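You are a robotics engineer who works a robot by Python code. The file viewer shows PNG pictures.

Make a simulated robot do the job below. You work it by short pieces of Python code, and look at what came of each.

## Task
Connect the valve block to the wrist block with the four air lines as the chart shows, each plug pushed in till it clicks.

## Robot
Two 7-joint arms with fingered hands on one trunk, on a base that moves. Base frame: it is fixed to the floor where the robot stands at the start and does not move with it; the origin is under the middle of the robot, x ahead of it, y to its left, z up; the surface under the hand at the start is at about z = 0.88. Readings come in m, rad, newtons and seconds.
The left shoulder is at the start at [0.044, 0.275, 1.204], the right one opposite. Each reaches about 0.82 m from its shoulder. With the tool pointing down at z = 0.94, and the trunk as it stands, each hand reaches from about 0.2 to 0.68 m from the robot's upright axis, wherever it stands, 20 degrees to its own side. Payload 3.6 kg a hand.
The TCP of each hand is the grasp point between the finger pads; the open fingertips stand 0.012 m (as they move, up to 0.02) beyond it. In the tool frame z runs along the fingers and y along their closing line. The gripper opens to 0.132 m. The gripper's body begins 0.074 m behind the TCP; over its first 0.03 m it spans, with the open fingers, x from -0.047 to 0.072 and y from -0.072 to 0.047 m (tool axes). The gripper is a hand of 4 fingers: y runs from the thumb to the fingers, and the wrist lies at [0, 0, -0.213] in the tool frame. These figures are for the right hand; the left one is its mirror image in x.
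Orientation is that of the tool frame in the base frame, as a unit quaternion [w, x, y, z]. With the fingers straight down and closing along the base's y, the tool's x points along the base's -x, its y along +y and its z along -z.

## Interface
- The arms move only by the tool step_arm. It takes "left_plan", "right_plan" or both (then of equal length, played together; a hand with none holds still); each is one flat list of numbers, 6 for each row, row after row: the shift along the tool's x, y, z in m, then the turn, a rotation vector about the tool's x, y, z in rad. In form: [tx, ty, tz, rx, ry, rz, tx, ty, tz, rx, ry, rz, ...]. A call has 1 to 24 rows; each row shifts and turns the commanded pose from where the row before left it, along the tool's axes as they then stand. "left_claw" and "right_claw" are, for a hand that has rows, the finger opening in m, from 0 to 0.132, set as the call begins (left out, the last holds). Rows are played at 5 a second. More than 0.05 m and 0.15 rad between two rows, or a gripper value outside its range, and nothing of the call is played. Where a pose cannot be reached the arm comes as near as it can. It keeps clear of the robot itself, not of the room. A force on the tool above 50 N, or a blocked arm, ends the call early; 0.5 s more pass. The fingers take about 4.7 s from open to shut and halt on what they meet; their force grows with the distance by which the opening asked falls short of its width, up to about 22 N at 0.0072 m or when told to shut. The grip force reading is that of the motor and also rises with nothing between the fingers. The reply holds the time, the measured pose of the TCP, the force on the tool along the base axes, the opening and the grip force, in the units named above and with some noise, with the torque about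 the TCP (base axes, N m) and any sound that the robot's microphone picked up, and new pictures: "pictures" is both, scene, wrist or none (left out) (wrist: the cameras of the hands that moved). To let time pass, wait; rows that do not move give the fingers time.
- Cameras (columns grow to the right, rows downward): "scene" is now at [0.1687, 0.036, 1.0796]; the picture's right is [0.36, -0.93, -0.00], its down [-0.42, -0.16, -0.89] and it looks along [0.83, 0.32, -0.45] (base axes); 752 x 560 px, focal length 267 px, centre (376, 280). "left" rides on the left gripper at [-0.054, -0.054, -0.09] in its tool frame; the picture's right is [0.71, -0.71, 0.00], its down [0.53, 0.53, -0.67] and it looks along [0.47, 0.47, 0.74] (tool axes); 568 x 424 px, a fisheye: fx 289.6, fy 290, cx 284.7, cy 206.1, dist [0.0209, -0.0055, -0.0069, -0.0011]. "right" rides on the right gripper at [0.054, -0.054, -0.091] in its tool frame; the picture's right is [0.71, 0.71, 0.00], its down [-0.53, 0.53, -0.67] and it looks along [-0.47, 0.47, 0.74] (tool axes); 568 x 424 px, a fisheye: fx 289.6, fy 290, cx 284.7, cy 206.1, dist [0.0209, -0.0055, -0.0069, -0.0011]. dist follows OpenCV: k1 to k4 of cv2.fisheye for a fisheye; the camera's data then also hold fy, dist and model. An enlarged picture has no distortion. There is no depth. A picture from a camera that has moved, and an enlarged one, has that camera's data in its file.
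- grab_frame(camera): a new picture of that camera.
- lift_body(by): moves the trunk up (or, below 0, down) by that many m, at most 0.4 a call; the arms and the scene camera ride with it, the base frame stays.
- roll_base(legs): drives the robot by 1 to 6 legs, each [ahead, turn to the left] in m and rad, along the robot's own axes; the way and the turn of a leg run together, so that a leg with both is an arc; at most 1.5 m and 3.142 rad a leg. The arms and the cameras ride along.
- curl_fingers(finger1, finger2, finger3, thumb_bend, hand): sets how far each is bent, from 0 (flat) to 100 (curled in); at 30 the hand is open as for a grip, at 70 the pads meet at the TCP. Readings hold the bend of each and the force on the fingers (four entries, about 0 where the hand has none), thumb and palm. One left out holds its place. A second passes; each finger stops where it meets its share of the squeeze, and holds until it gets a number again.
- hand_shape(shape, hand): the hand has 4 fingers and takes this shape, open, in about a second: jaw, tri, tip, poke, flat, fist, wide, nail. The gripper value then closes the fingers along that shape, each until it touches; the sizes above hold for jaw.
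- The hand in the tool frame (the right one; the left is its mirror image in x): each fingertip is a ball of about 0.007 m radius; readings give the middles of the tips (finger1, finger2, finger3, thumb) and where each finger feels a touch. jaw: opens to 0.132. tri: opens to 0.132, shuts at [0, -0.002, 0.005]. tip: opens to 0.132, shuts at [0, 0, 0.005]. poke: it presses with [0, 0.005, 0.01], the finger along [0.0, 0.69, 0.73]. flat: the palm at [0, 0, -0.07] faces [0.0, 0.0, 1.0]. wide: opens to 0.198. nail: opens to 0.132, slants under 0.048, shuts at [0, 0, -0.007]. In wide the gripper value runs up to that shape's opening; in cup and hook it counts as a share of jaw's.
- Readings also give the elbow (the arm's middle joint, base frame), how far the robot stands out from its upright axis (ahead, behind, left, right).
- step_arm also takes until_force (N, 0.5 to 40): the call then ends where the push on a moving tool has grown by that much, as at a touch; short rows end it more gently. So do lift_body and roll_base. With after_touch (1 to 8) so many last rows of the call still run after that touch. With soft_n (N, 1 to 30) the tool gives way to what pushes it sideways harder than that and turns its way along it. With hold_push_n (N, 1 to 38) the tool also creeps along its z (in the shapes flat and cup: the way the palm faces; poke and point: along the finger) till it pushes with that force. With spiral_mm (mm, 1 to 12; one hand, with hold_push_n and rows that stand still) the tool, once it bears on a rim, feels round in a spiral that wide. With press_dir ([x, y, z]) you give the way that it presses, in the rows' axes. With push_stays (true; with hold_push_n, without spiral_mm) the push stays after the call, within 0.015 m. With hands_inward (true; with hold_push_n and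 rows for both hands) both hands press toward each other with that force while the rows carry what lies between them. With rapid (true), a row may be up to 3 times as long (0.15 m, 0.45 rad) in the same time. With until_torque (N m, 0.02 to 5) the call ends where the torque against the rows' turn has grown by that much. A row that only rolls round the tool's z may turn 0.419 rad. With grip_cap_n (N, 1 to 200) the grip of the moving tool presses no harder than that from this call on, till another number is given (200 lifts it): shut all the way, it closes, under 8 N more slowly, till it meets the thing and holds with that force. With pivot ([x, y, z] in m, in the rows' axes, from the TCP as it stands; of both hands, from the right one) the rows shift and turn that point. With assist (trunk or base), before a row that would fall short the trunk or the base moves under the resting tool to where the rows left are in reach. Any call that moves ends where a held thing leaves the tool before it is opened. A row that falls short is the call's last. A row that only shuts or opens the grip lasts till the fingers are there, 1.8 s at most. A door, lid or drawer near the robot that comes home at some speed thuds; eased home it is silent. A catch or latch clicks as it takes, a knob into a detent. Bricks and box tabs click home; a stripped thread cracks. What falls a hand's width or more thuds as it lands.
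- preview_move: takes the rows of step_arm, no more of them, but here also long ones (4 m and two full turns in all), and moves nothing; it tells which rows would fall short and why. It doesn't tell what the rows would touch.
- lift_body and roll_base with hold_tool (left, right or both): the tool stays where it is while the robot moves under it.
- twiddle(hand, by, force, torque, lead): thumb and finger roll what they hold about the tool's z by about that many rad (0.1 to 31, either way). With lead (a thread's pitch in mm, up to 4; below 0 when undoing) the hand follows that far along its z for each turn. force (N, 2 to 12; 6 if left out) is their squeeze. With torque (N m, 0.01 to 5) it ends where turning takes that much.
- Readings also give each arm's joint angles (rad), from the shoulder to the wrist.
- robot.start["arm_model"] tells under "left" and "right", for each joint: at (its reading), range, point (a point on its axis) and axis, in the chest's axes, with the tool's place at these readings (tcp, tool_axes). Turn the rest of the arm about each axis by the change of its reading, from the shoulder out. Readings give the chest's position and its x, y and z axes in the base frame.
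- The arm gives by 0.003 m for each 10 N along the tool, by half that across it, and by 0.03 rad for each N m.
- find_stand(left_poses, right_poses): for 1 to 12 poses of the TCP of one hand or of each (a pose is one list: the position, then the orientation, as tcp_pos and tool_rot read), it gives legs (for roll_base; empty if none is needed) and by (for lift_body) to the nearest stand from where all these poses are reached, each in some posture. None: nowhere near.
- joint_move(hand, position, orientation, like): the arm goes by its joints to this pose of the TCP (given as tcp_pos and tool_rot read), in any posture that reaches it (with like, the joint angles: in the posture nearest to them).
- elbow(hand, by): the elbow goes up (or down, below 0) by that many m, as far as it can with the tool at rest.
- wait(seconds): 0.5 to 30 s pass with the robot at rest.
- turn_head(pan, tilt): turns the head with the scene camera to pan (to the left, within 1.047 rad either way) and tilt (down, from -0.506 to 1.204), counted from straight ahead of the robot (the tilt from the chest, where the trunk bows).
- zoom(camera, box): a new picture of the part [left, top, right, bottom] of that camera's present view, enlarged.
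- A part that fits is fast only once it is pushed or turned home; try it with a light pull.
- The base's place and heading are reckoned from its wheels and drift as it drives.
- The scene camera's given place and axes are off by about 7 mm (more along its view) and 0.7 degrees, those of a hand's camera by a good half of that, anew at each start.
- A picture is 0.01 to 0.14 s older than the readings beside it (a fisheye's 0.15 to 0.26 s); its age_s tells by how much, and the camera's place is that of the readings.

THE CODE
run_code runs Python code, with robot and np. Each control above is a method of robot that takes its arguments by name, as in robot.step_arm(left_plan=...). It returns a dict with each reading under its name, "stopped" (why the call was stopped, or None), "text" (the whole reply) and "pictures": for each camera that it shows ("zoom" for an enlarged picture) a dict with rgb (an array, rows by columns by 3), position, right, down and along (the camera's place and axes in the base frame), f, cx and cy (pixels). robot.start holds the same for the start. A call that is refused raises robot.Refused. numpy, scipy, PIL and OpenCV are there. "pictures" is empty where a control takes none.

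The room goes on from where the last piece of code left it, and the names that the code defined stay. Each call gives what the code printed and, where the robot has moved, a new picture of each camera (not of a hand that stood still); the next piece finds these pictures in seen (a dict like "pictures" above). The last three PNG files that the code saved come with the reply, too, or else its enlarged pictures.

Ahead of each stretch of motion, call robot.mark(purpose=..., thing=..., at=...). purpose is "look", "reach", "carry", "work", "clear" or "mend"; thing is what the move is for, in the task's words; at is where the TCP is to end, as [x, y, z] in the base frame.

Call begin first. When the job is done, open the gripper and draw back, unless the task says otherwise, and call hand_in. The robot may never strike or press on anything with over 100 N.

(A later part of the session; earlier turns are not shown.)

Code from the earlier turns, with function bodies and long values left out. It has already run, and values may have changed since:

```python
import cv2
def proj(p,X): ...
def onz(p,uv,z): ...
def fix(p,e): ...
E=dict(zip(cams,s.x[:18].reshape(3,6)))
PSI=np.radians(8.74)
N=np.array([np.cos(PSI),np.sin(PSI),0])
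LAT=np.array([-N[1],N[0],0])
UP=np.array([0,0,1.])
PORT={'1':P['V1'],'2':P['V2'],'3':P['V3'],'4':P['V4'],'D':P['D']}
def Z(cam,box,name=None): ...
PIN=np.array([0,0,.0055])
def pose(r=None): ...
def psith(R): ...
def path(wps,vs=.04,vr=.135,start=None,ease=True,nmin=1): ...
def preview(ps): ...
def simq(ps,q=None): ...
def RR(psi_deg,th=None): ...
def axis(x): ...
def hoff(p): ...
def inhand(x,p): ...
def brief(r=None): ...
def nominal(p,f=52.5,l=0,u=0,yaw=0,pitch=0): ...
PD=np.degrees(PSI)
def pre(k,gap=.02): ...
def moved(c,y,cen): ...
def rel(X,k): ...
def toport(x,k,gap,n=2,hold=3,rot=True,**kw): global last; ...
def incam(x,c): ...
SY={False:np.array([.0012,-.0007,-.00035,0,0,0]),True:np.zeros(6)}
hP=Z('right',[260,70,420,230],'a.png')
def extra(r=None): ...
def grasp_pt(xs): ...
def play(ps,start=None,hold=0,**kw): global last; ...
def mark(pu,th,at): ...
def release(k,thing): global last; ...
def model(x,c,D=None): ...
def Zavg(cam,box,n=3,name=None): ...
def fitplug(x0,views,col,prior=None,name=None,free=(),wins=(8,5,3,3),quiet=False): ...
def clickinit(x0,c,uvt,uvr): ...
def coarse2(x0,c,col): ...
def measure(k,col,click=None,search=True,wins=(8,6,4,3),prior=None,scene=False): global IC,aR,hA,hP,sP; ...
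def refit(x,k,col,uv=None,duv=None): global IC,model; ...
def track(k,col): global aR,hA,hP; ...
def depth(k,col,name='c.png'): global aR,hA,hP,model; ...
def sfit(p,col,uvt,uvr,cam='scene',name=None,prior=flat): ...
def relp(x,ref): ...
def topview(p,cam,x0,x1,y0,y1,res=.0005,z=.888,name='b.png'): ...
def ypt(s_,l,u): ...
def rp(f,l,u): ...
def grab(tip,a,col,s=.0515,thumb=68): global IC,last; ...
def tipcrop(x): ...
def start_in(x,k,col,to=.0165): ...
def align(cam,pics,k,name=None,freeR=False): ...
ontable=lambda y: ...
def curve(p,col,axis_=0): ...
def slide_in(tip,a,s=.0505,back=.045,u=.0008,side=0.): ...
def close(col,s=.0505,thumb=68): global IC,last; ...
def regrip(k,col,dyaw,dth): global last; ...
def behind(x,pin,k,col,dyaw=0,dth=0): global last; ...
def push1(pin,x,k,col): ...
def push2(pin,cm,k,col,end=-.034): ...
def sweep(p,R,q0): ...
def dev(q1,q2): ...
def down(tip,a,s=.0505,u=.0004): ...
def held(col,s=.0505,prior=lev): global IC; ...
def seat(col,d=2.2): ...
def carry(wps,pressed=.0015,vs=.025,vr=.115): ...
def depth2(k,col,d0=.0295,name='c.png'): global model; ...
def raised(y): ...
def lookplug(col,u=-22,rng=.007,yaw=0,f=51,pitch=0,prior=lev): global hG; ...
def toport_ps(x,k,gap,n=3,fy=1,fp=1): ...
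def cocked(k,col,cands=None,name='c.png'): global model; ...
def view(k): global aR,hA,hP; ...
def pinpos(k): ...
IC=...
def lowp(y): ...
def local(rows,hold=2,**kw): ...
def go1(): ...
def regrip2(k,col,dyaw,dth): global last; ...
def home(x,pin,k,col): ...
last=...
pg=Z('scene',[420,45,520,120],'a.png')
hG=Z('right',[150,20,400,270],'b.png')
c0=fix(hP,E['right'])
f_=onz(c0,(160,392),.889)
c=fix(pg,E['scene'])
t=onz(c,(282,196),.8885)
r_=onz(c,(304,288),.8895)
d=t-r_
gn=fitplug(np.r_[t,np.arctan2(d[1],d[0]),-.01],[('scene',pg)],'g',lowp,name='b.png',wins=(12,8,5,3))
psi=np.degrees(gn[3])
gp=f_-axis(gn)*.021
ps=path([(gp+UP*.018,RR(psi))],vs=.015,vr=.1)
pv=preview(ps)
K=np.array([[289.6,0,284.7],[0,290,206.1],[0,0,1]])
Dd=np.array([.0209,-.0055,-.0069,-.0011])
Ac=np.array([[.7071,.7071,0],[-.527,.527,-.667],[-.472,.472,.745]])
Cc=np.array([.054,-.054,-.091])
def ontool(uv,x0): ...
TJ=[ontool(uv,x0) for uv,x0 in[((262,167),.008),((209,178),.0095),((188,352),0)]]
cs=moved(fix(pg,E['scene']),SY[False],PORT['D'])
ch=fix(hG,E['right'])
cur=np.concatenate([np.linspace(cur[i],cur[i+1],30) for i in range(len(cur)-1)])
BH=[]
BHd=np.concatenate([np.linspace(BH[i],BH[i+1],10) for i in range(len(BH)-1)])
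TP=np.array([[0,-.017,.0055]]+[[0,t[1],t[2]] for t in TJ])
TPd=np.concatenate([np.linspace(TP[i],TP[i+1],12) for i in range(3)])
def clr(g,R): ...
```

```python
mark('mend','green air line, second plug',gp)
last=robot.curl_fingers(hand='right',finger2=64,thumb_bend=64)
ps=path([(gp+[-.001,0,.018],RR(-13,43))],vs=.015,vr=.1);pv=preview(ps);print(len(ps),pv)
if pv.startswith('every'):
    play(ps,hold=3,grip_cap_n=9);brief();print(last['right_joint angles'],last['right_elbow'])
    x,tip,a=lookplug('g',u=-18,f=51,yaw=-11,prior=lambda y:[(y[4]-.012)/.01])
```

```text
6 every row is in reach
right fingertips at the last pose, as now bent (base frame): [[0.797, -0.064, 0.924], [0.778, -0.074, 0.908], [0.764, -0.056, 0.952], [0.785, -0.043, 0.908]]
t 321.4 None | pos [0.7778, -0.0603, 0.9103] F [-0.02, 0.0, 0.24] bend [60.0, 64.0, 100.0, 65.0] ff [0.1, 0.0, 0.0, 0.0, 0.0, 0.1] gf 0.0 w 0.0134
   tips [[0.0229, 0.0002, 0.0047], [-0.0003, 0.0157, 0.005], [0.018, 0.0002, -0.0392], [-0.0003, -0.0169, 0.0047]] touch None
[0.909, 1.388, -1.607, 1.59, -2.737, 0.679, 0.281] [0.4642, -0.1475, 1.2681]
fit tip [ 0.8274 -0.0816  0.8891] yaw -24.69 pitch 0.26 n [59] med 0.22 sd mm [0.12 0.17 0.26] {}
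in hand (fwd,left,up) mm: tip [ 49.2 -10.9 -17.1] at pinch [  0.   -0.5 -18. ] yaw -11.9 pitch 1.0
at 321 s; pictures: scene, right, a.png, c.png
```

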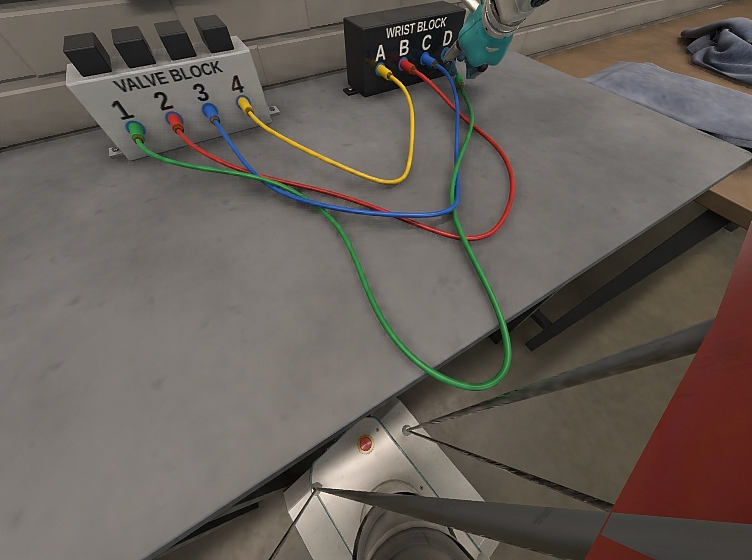

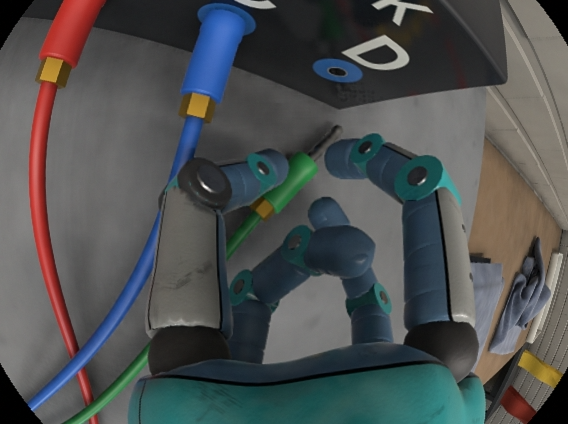

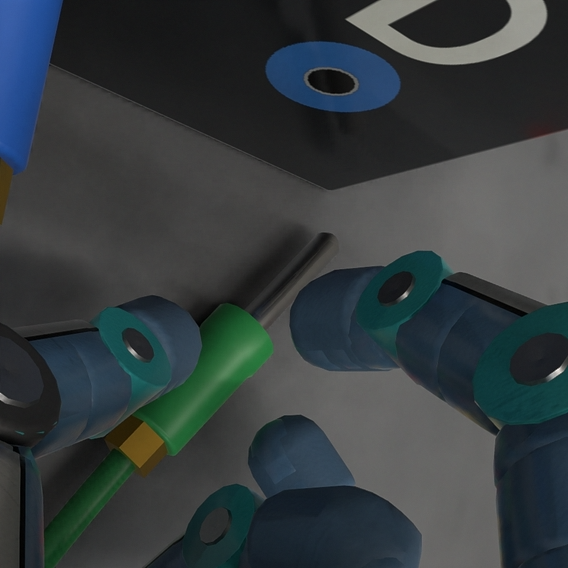

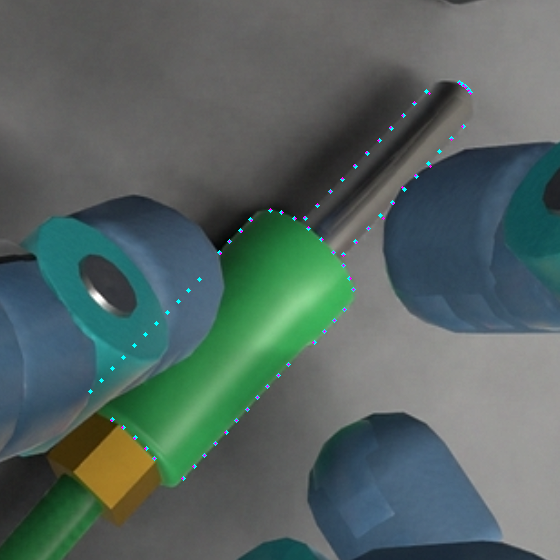

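```python
local([(-1,-1,-4,0),(-1.5,-1.2,-10,0),(-1.5,-1.2,-16,0),(-1.5,-1.2,-19,0)],hold=3);brief()
x,tip,a=lookplug('g',u=0,f=50,yaw=-12,rng=.004,prior=lambda y:[(y[4]-.01)/.01])
```

```text
t 322.9 None | pos [0.7756, -0.0611, 0.8954] F [0.59, -0.17, 5.47] bend [60.0, 64.0, 100.0, 64.0] ff [0.0, 0.1, 0.1, 0.0, 0.0, 0.0] gf 0.0 w 0.0137
   tips [[0.0229, 0.0002, 0.0047], [-0.0003, 0.0157, 0.005], [0.018, 0.0002, -0.0392], [-0.0001, -0.0172, 0.0058]] touch None
fit tip [ 0.8271 -0.0816  0.8832] yaw -32.05 pitch 0.60 n [24] med 0.50 sd mm [0.21 0.33 0.43] {}
in hand (fwd,left,up) mm: tip [ 50.3 -10.1  -7.1] at pinch [ 0.   7.4 -8.7] yaw -19.2 pitch 1.7
at 323 s; pictures: scene, right, a.png, c.png
```

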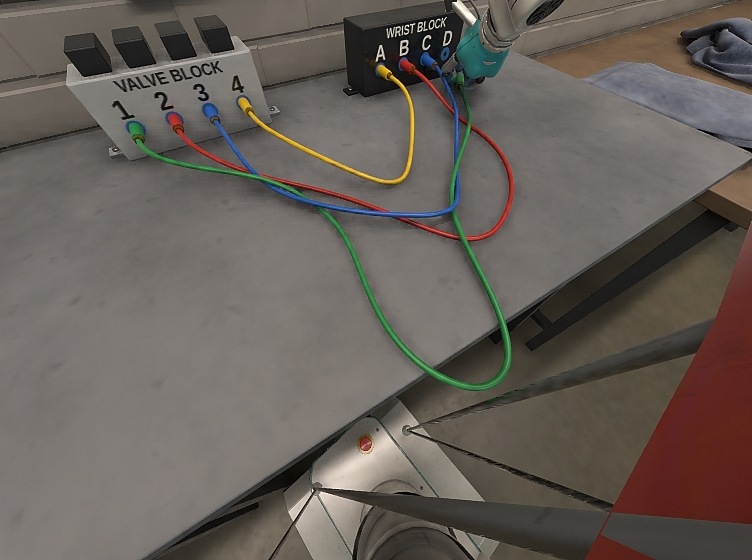

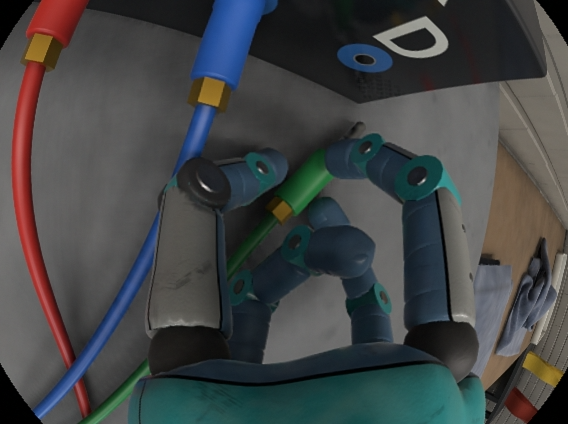

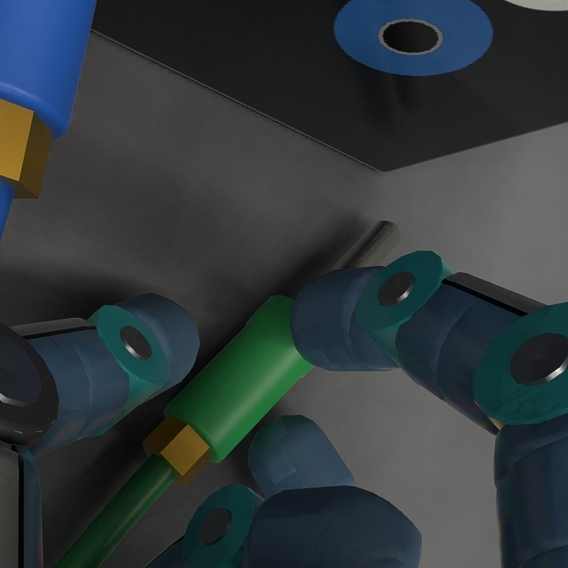

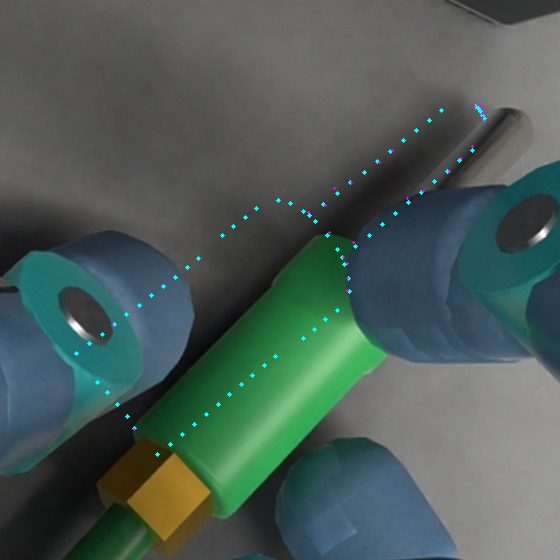

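```python
x=fitplug(coarse2(nominal(hG,51,-10,-2,-12),fix(hG,E['right']),'g'),[('right',hG)],'g',lambda y:[(y[4]-.01)/.01],name='c.png',wins=(10,6,4,3));tip,a=inhand(x,hG)
print(last['right_ft_torque'],last.get('right_mean force'),np.degrees(psith(pose()[1])),pose()[1][:,1])
pg2=Z('scene',[420,45,510,112],'b.png')
```

```text
fit tip [ 0.8265 -0.0829  0.8901] yaw -26.04 pitch 0.03 n [52] med 0.23 sd mm [0.09 0.13 0.17] {}
in hand (fwd,left,up) mm: tip [ 49.8 -11.4  -0.3] at pinch [ 0.   0.2 -1.3] yaw -13.2 pitch 1.1
[0.27, 0.05, -0.01] [0.59, -0.17, 5.47] [-12.8798  43.1591] [-0.2229 -0.9748 -0.0092]
at 323 s; pictures: c.png, b.png
```

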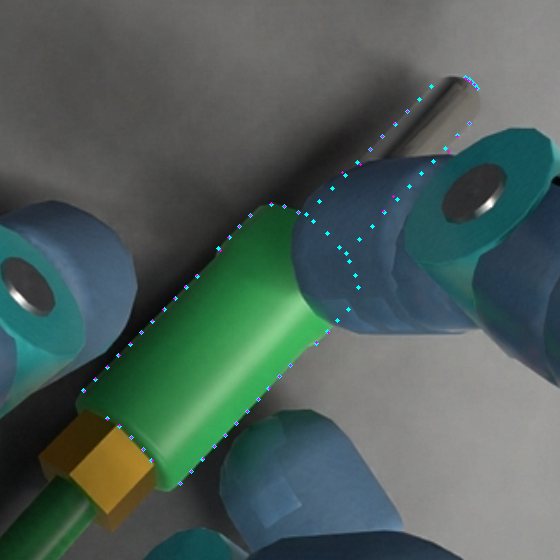

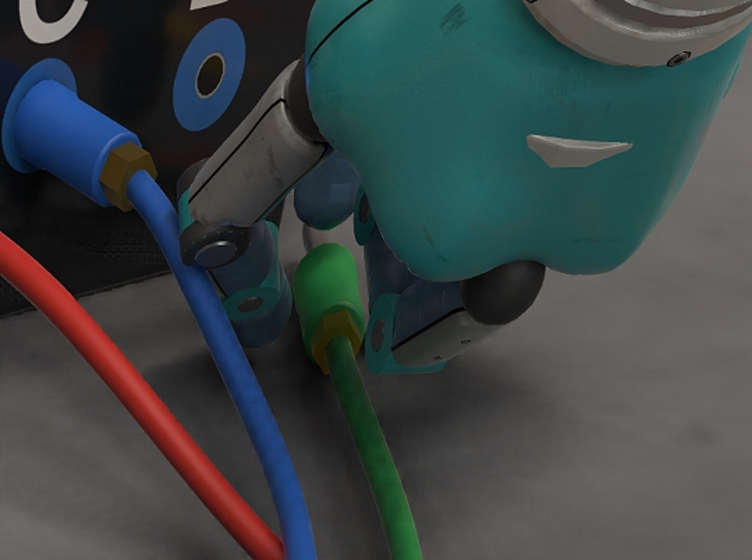

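```python
local([(0,-6,1,0),(0,-13,1.8,0),(0,-18,1.8,0)],hold=3);brief();print(last['right_ft_torque'])
hG=Z('right',[215,55,415,255],'a.png')
x=fitplug(coarse2(nominal(hG,53,-6,-1,-11),fix(hG,E['right']),'g'),[('right',hG)],'g',lambda y:[(y[4]-.01)/.01],name='c.png',wins=(12,8,4,3));tip,a=inhand(x,hG)
pg2=Z('scene',[420,45,510,112],'b.png')
```

```text
t 324.2 None | pos [0.7716, -0.0779, 0.8958] F [0.13, 0.09, -0.01] bend [60.0, 64.0, 100.0, 64.0] ff [0.0, 0.0, 0.0, 0.0, 0.1, 0.1] gf 0.0 w 0.0136
   tips [[0.0229, 0.0002, 0.0047], [-0.0003, 0.0157, 0.005], [0.018, 0.0002, -0.0392], [-0.0001, -0.0172, 0.0058]] touch None
[0.02, -0.02, -0.02]
fit tip [ 0.8185 -0.1004  0.8885] yaw -31.40 pitch -0.39 n [51] med 0.32 sd mm [0.12 0.15 0.22] {}
in hand (fwd,left,up) mm: tip [ 45.9 -11.8  -1.6] at pinch [ 0.   3.6 -2. ] yaw -18.5 pitch 0.5
at 324 s; pictures: scene, right, a.png, c.png, b.png
```

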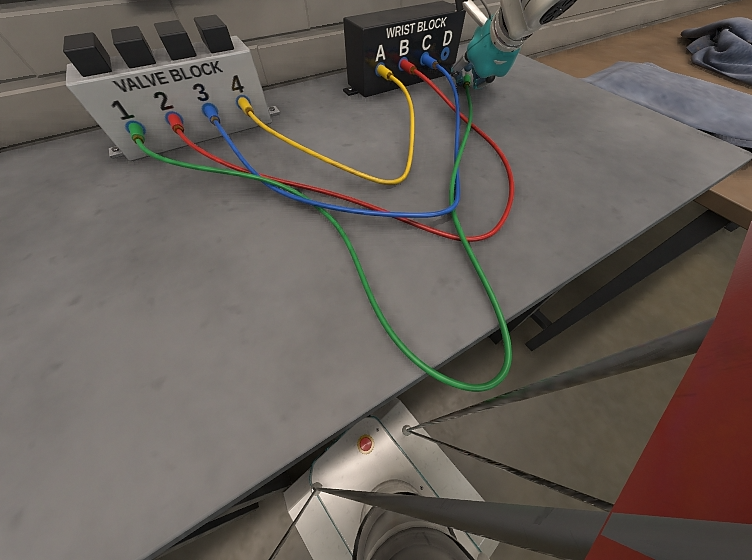

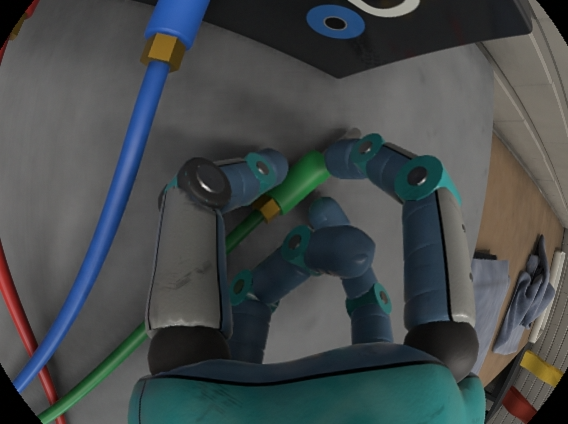

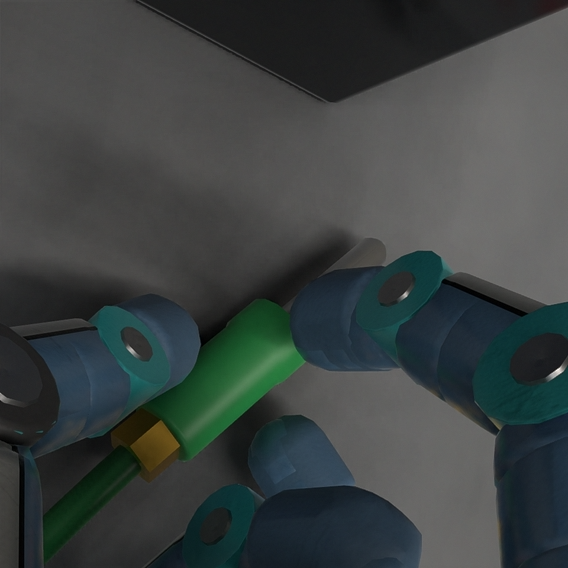

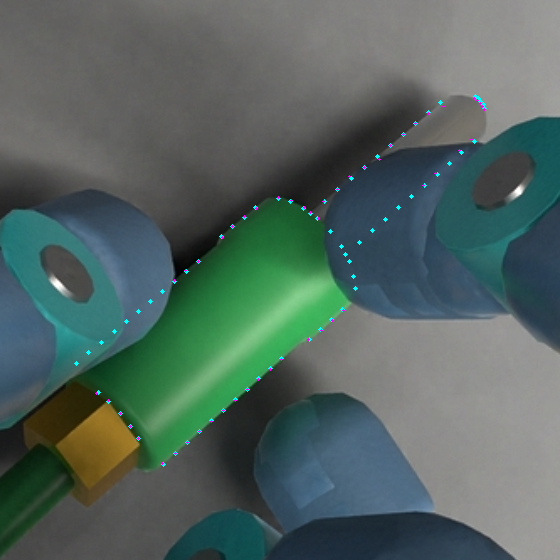

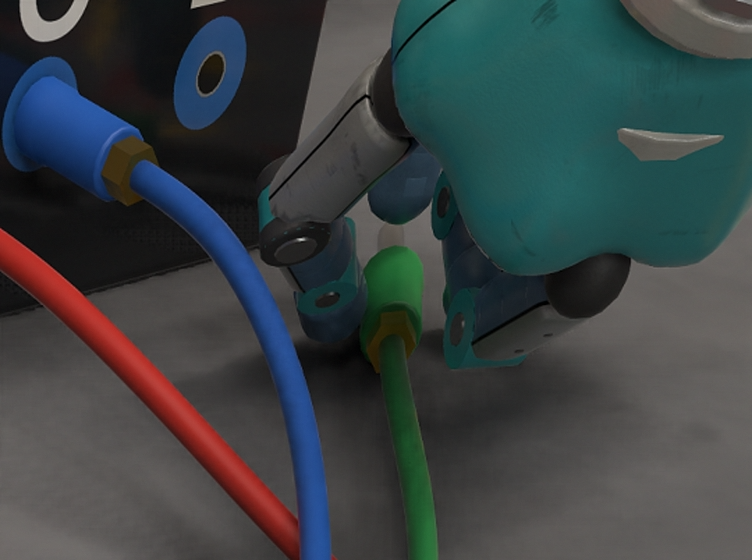

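```python
local([(-1.5,1.5,-1.5,-4),(-3,3,-3,-8)],hold=3);brief();print(last['right_ft_torque'])
def onT(f,l,u,yw,prior=lambda y:[(y[4]-.005)/.015]):
    global hG,IC
    hG=Z('right',[260,70,420,230],'a.png');c_=fix(hG,E['right'])
    x=fitplug(coarse2(nominal(hG,f,l,u,yw),c_,'g'),[('right',hG)],'g',prior,name='c.png',wins=(12,8,4,3));IC=incam(x,c_);return (x,)+inhand(x,hG)
x,tip,a=onT(51,-8,0,-10)
```

```text
t 325.7 None | pos [0.77, -0.0737, 0.8915] F [0.23, 0.04, 0.85] bend [60.0, 64.0, 100.0, 63.0] ff [0.1, 0.5, 0.0, 0.0, 0.0, 0.0] gf 0.3 w 0.0132
   tips [[0.0229, 0.0002, 0.0047], [0.0005, 0.0173, 0.0057], [0.018, 0.0002, -0.0392], [0.0, -0.0171, 0.0049]] touch [None, [-0.0043, 0.016, 0.0132], None, None]
[0.0, -0.01, 0.0]
fit tip [ 0.8172 -0.0995  0.8889] yaw -33.11 pitch 0.00 n [54] med 0.17 sd mm [0.07 0.12 0.14] {}
in hand (fwd,left,up) mm: tip [49.9 -8.8  2.6] at pinch [0.  2.  1.7] yaw -12.2 pitch 1.0
at 326 s; pictures: scene, right, a.png, c.png
```

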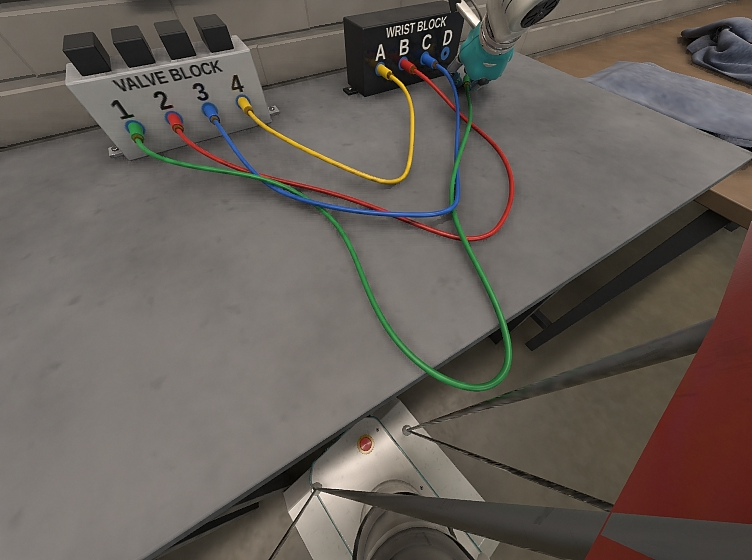

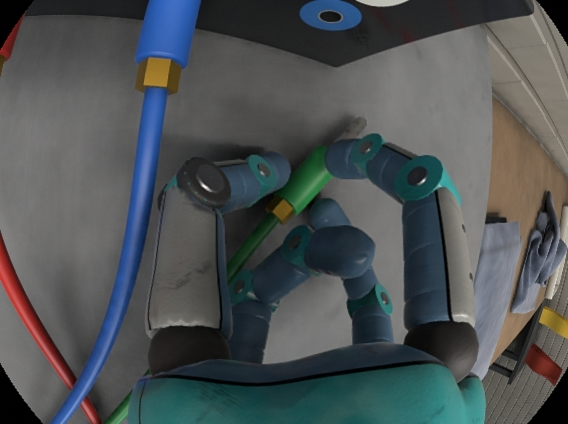

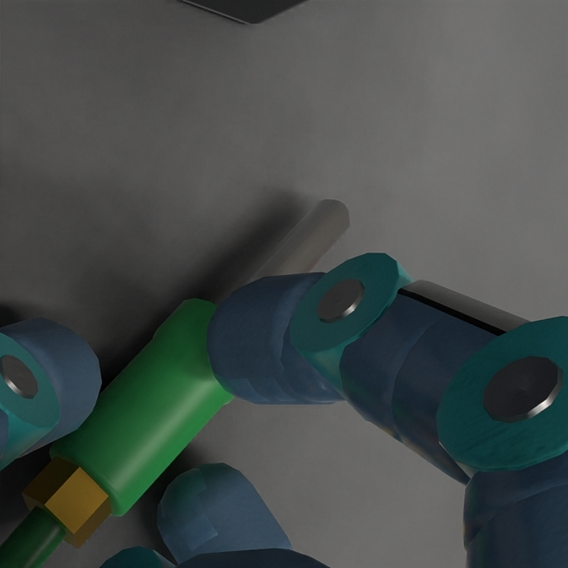

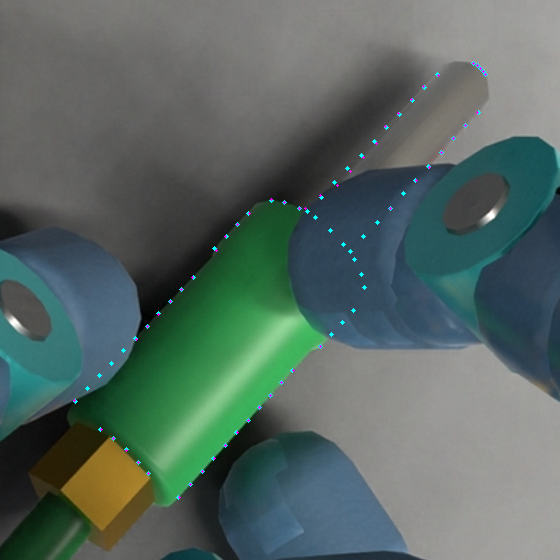

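```python
last=robot.curl_fingers(hand='right',finger2=74,thumb_bend=68);last=robot.wait(seconds=.5);brief()
x,tip,a=onT(50,-4,2,-6)
ps=path([(pose()[0]+pose()[1]@PIN+[-.002,-.001,.012],RR(-17,42)),(pre('D',.006)+LAT*.004+UP*.000,RR(PD+1,39.5))],vs=.012,vr=.09);print(len(ps),preview(ps));simq(ps)
```

```text
t 327.5 None | pos [0.7706, -0.072, 0.8927] F [0.26, -0.08, 2.04] bend [60.0, 67.0, 100.0, 68.0] ff [0.0, 2.7, 0.0, 0.0, 5.5, 0.0] gf 4.1 w 0.0108
   tips [[0.0229, 0.0002, 0.0047], [0.0002, 0.0114, 0.0053], [0.018, 0.0002, -0.0392], [0.0001, -0.0116, 0.0062]] touch [None, [0.0, 0.0074, 0.0058], None, [-0.0026, -0.01, 0.0091]]
fit tip [ 0.8188 -0.0961  0.8897] yaw -28.91 pitch -0.05 n [50] med 0.19 sd mm [0.08 0.11 0.14] {}
in hand (fwd,left,up) mm: tip [49.9 -5.1  2.5] at pinch [0.  2.  1.6] yaw -8.1 pitch 1.0
8 every row is in reach
right fingertips at the last pose, as now bent (base frame): [[0.793, -0.053, 0.934], [0.778, -0.068, 0.92], [0.761, -0.059, 0.965], [0.774, -0.044, 0.919]]
0 [ 0.88  1.36 -1.6   1.57 -2.71  0.75  0.34] e 0.000 0.000 m 0.15 [ 0.46 -0.15  1.26]
3 [ 0.86  1.46 -1.56  1.6  -2.65  0.54  0.09] e 0.000 0.000 m 0.21 [ 0.45 -0.16  1.28]
6 [ 0.9   1.49 -1.61  1.56 -2.51  0.31 -0.23] e 0.000 0.000 m 0.35 [ 0.45 -0.17  1.29]
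7 [ 0.92  1.49 -1.64  1.54 -2.48  0.27 -0.29] e 0.000 0.000 m 0.38 [ 0.45 -0.17  1.29]
at 328 s; pictures: scene, a.png, c.png
```

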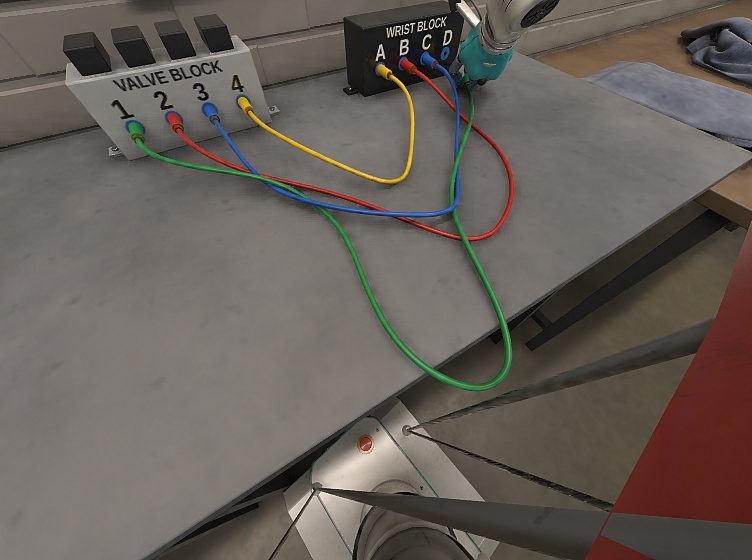

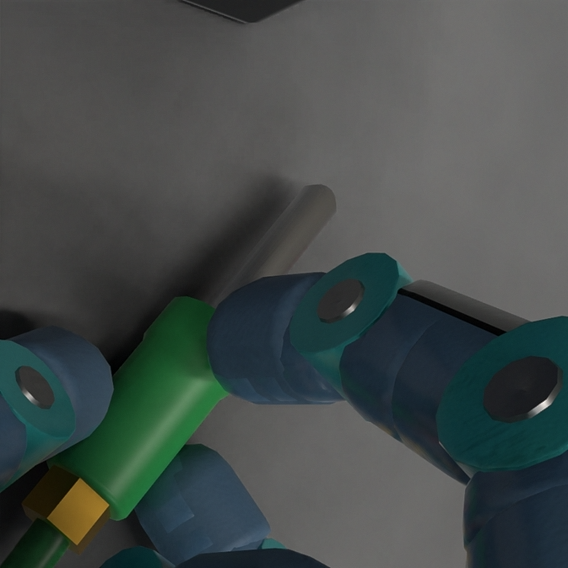

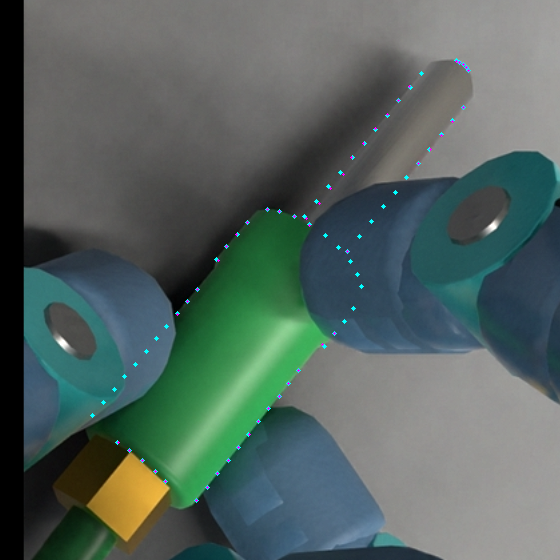

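```python
tg=PORT['D']-N*.057+LAT*.0016-UP*.002
mark('carry','green air line plug to wrist port D',tg)
p_,R_=pose();p_=p_-UP*.0006
ps=[(p_+UP*.003,R_)]+path([(p_+R_@PIN+[-.001,.001,.014],RR(-14,42)),(tg,RR(PD+4,39.5))],vs=.012,vr=.09,start=(p_+UP*.003,R_))
pv=preview(ps);print(len(ps),pv)
if pv.startswith('every'):
    play(ps,start=(p_,R_),hold=3);brief();print(last['right_joint angles'],last['right_elbow'])
    if not last['stopped']:x=measure('D','g');tipcrop(x)
```

```text
9 every row is in reach
right fingertips at the last pose, as now bent (base frame): [[0.795, -0.054, 0.933], [0.78, -0.07, 0.919], [0.764, -0.061, 0.964], [0.775, -0.046, 0.918]]
   >> stopped in row 2 (right hand): the held thing left the tool; the commanded pose is now the measured one
STOP stopped in row 2 (right hand): the held thing left the tool; the commanded pose is now the measured one
t 328.1 stopped in row 2 (right hand): the held thing left the tool; the commanded pose is now the measured one | pos [0.7693, -0.0728, 0.8953] F [0.0, 0.0, 0.4] bend [60.0, 65.0, 100.0, 69.0] ff [0.0, 3.5, 0.1, 0.0, 3.4, 0.1] gf 3.1 w 0.0099
   tips [[0.0229, 0.0002, 0.0047], [0.0004, 0.0141, 0.0062], [0.018, 0.0002, -0.0392], [-0.0002, -0.0101, 0.0065]] touch [None, [0.0001, 0.0086, 0.0069], None, [-0.0014, -0.0051, 0.0068]]
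[0.885, 1.347, -1.602, 1.564, -2.717, 0.777, 0.375] [0.4665, -0.1425, 1.25]
at 328 s; pictures: scene
```

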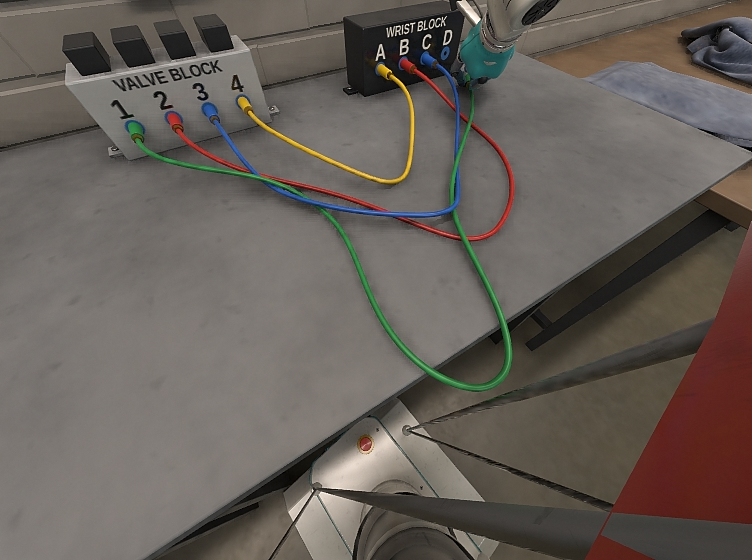

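```python
x,tip,a=onT(50,-4,3,-4,prior=None);at=tip-a*tip[0]/a[0]
if at[2]>-.0004:
    ps=path([(pose()[0]+pose()[1]@PIN+[0,.001,.011],RR(-14,42)),(tg+LAT*.001,RR(PD+4,39.5))],vs=.012,vr=.09)
    play(ps,hold=3);brief();print(last['right_joint angles'],last['right_elbow'])
    if not last['stopped']:x=measure('D','g');tipcrop(x)
```

```text
fit tip [ 0.8174 -0.098   0.8898] yaw -30.24 pitch -0.18 n [48] med 0.09 sd mm [0.08 0.12 0.15] {}
in hand (fwd,left,up) mm: tip [50.5 -7.9  1.6] at pinch [0.  0.5 0.8] yaw -9.4 pitch 0.9
t 330.5 None | pos [0.7766, -0.0569, 0.9232] F [-0.18, 0.21, -0.28] bend [60.0, 67.0, 100.0, 67.0] ff [0.0, 2.1, 0.0, 0.0, 2.1, 0.0] gf 1.8 w 0.0114
   tips [[0.0229, 0.0002, 0.0047], [-0.0002, 0.0127, 0.0054], [0.018, 0.0002, -0.0392], [-0.0001, -0.0127, 0.0058]] touch [None, [0.0017, 0.007, 0.006], None, [-0.0003, -0.0081, 0.0053]]
[1.012, 1.48, -1.773, 1.51, -2.487, 0.178, -0.278] [0.4534, -0.1608, 1.2938]
align right [ 2.06 -0.72 -0.3 ] [ 0.09 -0.24 -0.16] n [93] med 0.23
fit tip [ 0.8327 -0.0538  0.92  ] yaw -0.58 pitch 2.00 n [40] med 0.20 sd mm [0.12 0.08 0.15] {}
  rel port (fwd,left,up) mm [-3.48 -4.64 -1.63] yaw -10.4 pitch 2.0
in hand (fwd,left,up) mm: tip [ 49.1 -10.8   6. ] at pinch [0.  1.7 0.4] yaw -14.3 pitch 6.3
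at 331 s; pictures: scene, right, a.png, c.png, b.png
```

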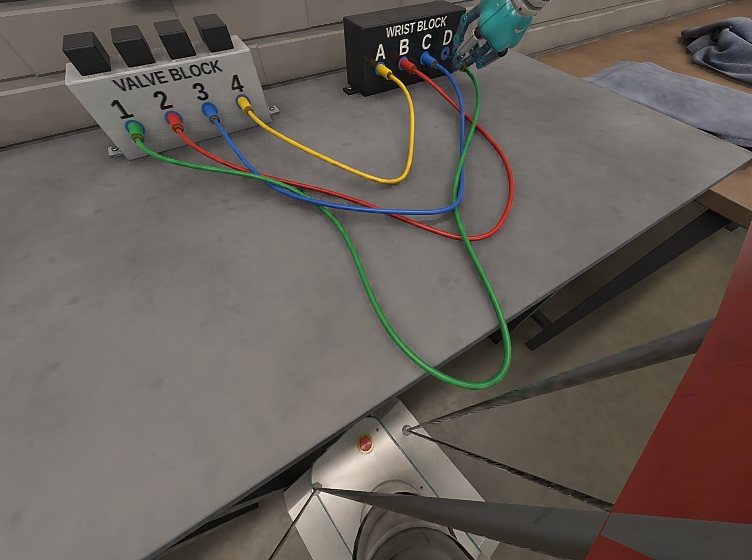

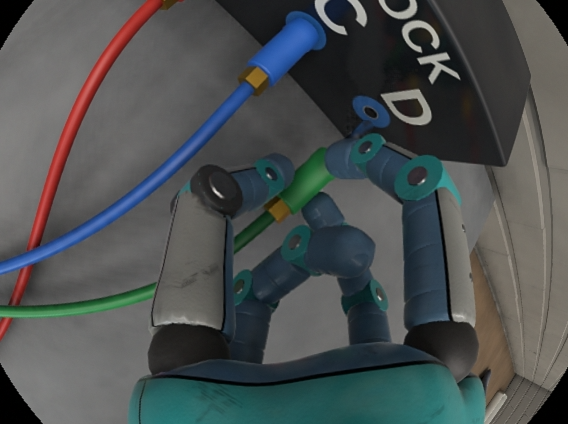

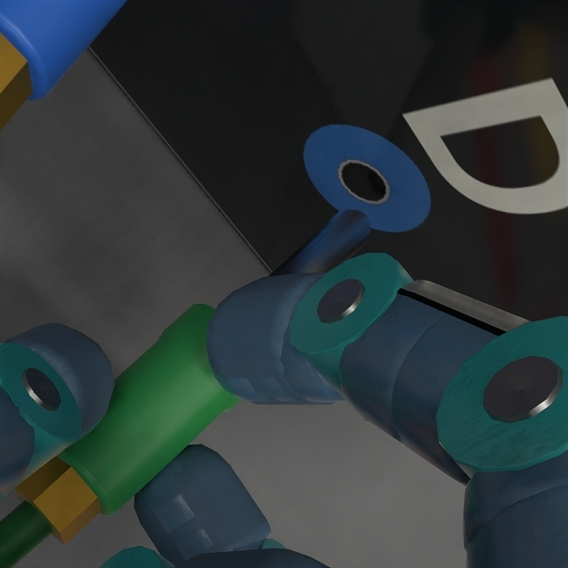

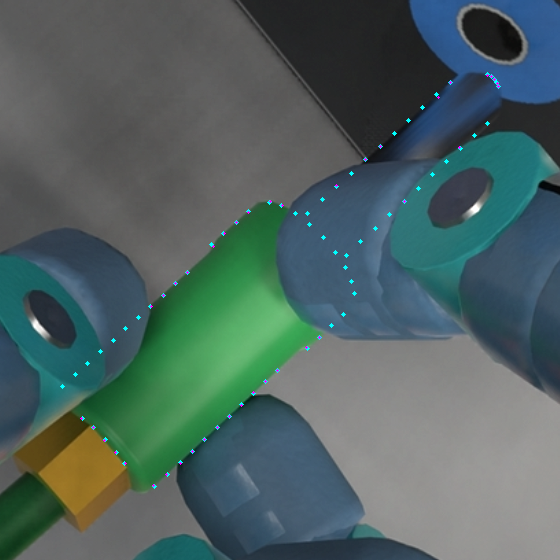

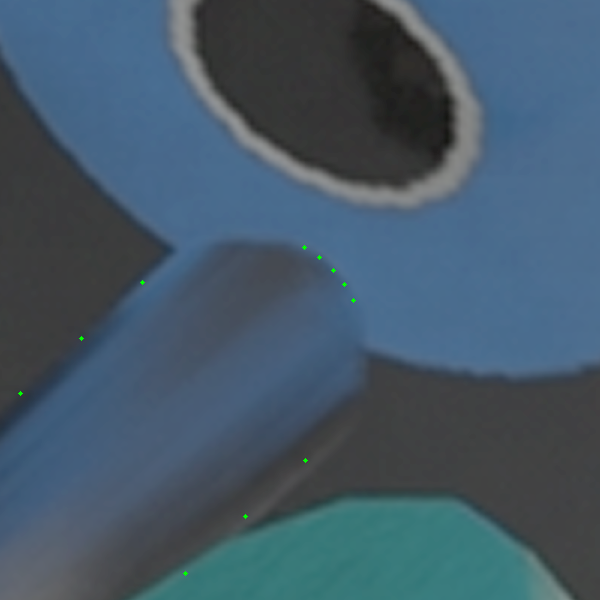

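```python
mark('work','green air line plug into wrist port D',PORT['D']-N*.046)
toport(x,'D',.002,n=2,rot=False);brief()
if not last['stopped']:x=track('D','g')
```

```text
t 332.0 None | pos [0.7759, -0.0515, 0.9244] F [-0.3, -0.11, -0.4] bend [60.0, 67.0, 100.0, 67.0] ff [0.0, 2.0, 0.0, 0.1, 2.1, 0.0] gf 2.1 w 0.0114
   tips [[0.0229, 0.0002, 0.0047], [-0.0002, 0.0127, 0.0054], [0.018, 0.0002, -0.0392], [-0.0001, -0.0127, 0.0058]] touch [None, [0.0014, 0.0072, 0.0054], None, [-0.0009, -0.0076, 0.0053]]
align right [ 3.3   1.11 -0.15] [ 0.08 -0.23 -0.21] n [88] med 0.23
fit tip [ 0.8327 -0.0491  0.9217] yaw -0.56 pitch 2.00 n [39] med 0.19 sd mm [0.12 0.07 0.15] {}
  rel port (fwd,left,up) mm [-2.72 -0.03  0.11] yaw -10.4 pitch 2.0
in hand (fwd,left,up) mm: tip [ 49.  -10.6   6.1] at pinch [0.  1.8 0.5] yaw -14.2 pitch 6.3
at 332 s; pictures: scene, right, a.png, c.png, b.png
```

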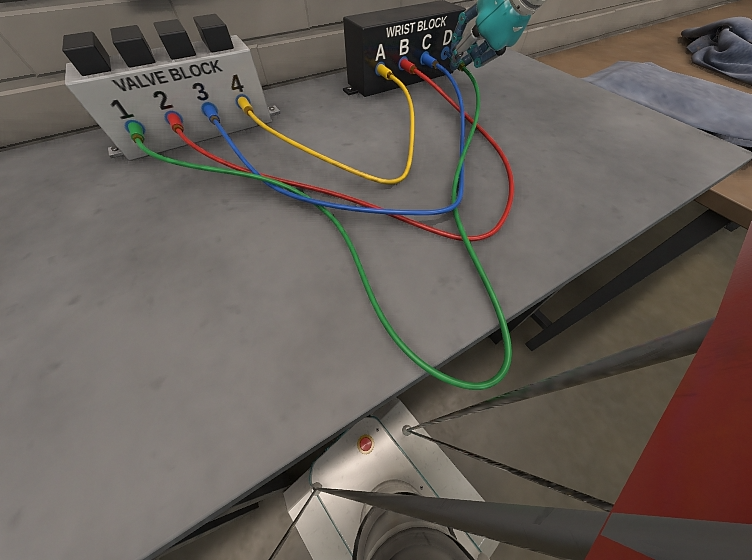

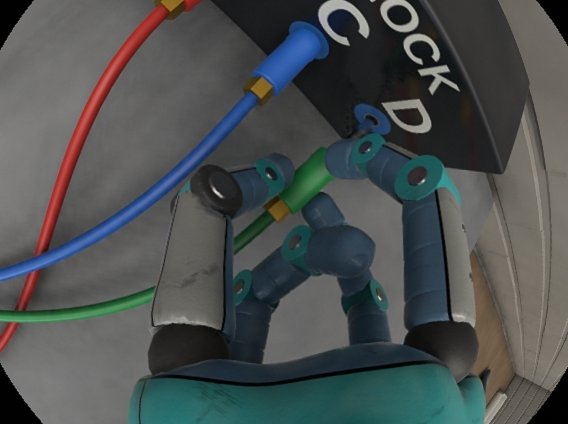

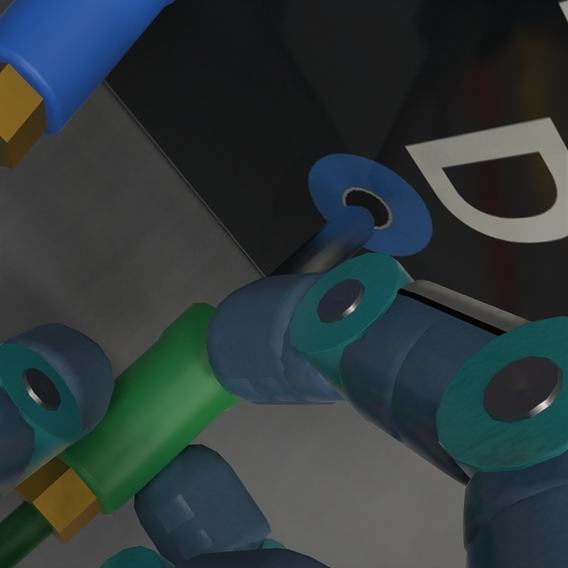

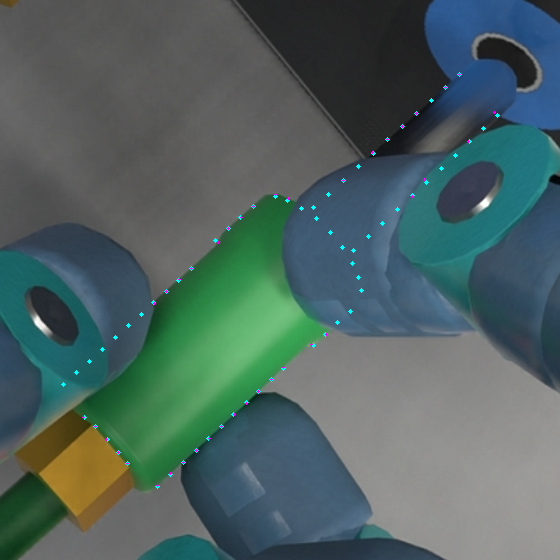

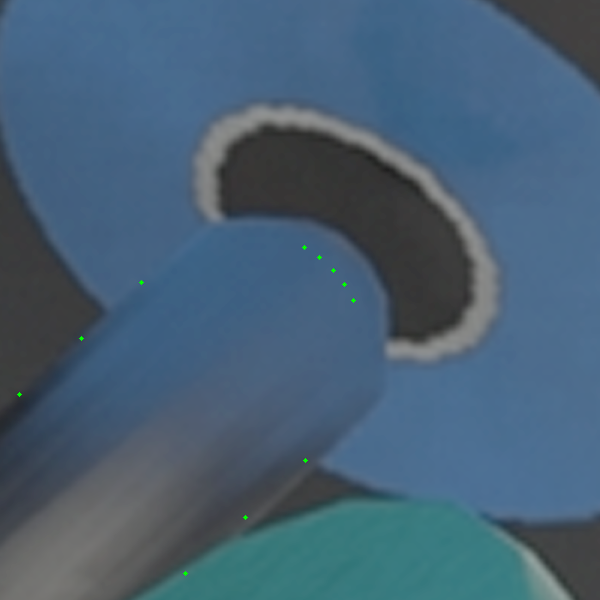

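```python
x=refit(x,'D','g',duv=np.array([3.4,-3.1]))
```

```text
fit tip [ 0.8328 -0.0488  0.9226] yaw -0.13 pitch 3.05 n [42] med 0.17 sd mm [0.11 0.07 0.13] {}
  rel port (fwd,left,up) mm [-2.54  0.31  0.99] yaw -10.0 pitch 3.0
in hand (fwd,left,up) mm: tip [ 49.1 -10.3   7. ] at pinch [0.  1.7 0.5] yaw -13.8 pitch 7.4
at 332 s; pictures: c.png, b.png
```

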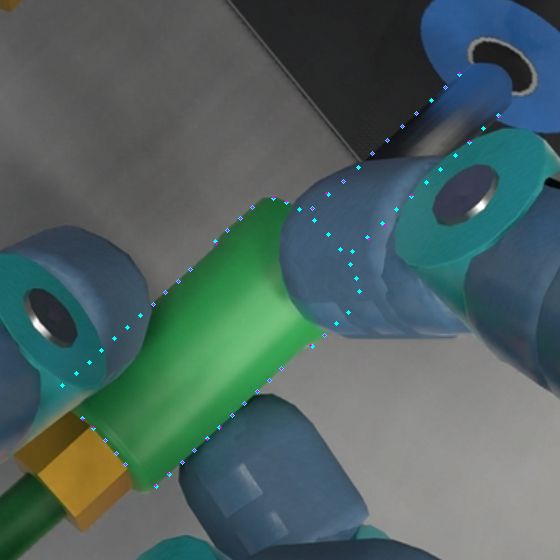

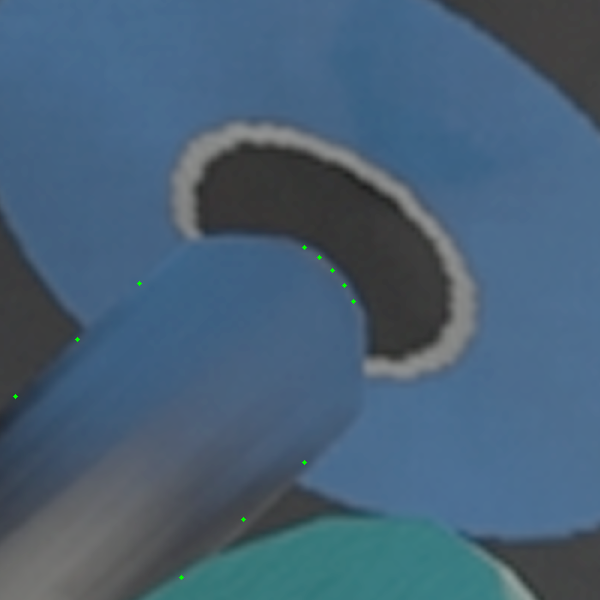

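```python
def portmove(rows,hold=0,**kw):
    p,R=pose();return play([(p+(N*f+LAT*l+UP*u)*1e-3,R) for f,l,u in rows],hold=hold,**kw)
portmove([(.7,-.5,-.9),(2.5,-.6,-.9),(5,-.9,-.8),(8,-1.6,-.6)],hold=2,until_force=5);brief()
x=measure('D','g',search=False,prior=lambda y:[(y[4]-.05)/.02]) if False else x
view('D');x=cocked('D','g');pin=pinpos('D');d_=(x[:3]-PORT['D'])@N*1e3
if d_>3.5 and not last['stopped']:
    l_=np.tan(x[3]-PSI+.035)*44;u_=np.tan(x[4]-.02)*44;f_=14-d_;print(f_,l_,u_)
    portmove([(f_*.12,l_*.4,u_*.4),(f_*.3,l_*.8,u_*.8),(f_*.62,l_,u_),(f_,l_,u_)],hold=2,until_force=5);brief()
    view('D');x=cocked('D','g');pin=pinpos('D');print(last['right_joint angles'])
```

```text
t 337.6 None | pos [0.7826, -0.0527, 0.9232] F [-0.16, 0.67, -0.11] bend [60.0, 67.0, 100.0, 67.0] ff [0.0, 1.6, 0.0, 0.1, 2.1, 0.0] gf 1.7 w 0.0114
   tips [[0.0229, 0.0002, 0.0047], [-0.0002, 0.0127, 0.0054], [0.018, 0.0002, -0.0392], [-0.0001, -0.0127, 0.0058]] touch [None, [0.001, 0.0056, 0.0066], None, [-0.0009, -0.008, 0.0056]]
align right [1.91 0.1  1.96] [ 0.02 -0.22 -0.18] n [77] med 0.23
fit tip [ 0.8403 -0.0486  0.922 ] yaw 0.81 pitch 3.42 n [28] med 0.20 sd mm [0.15 0.13 0.15] {}
  rel port (fwd,left,up) mm [ 4.84 -0.83  0.4 ] yaw -9.0 pitch 3.4
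  pinch rel port [-45.46   5.49  -2.66] psi,th [ 3.7 39.5]
9.16455719463976 -5.425381508076139 1.7454830540827033
t 340.7 None | pos [0.7928, -0.0562, 0.9259] F [-1.55, -0.36, 0.8] bend [60.0, 68.0, 100.0, 67.0] ff [0.0, 2.0, 0.0, 0.1, 1.8, 0.0] gf 1.8 w 0.0111
   tips [[0.0229, 0.0002, 0.0047], [-0.0005, 0.0111, 0.0049], [0.018, 0.0002, -0.0392], [-0.0001, -0.0127, 0.0058]] touch [None, [-0.0007, 0.006, 0.007], None, [-0.0011, -0.0073, 0.0071]]
align right [ 3.45 -0.58 -0.16] [-0.   -0.21 -0.15] n [75] med 0.09
fit tip [ 0.8446 -0.0475  0.922 ] yaw 7.19 pitch 3.10 n [32] med 0.17 sd mm [0.12 0.15 0.2 ] {}
  rel port (fwd,left,up) mm [ 9.25 -0.41  0.41] yaw -2.6 pitch 3.1
  pinch rel port [-36.62  -0.05  -0.35] psi,th [ 3.8 39.6]
[1.112, 1.435, -1.892, 1.436, -2.379, 0.136, -0.337]
at 341 s; pictures: scene, right, a.png, c.png
```

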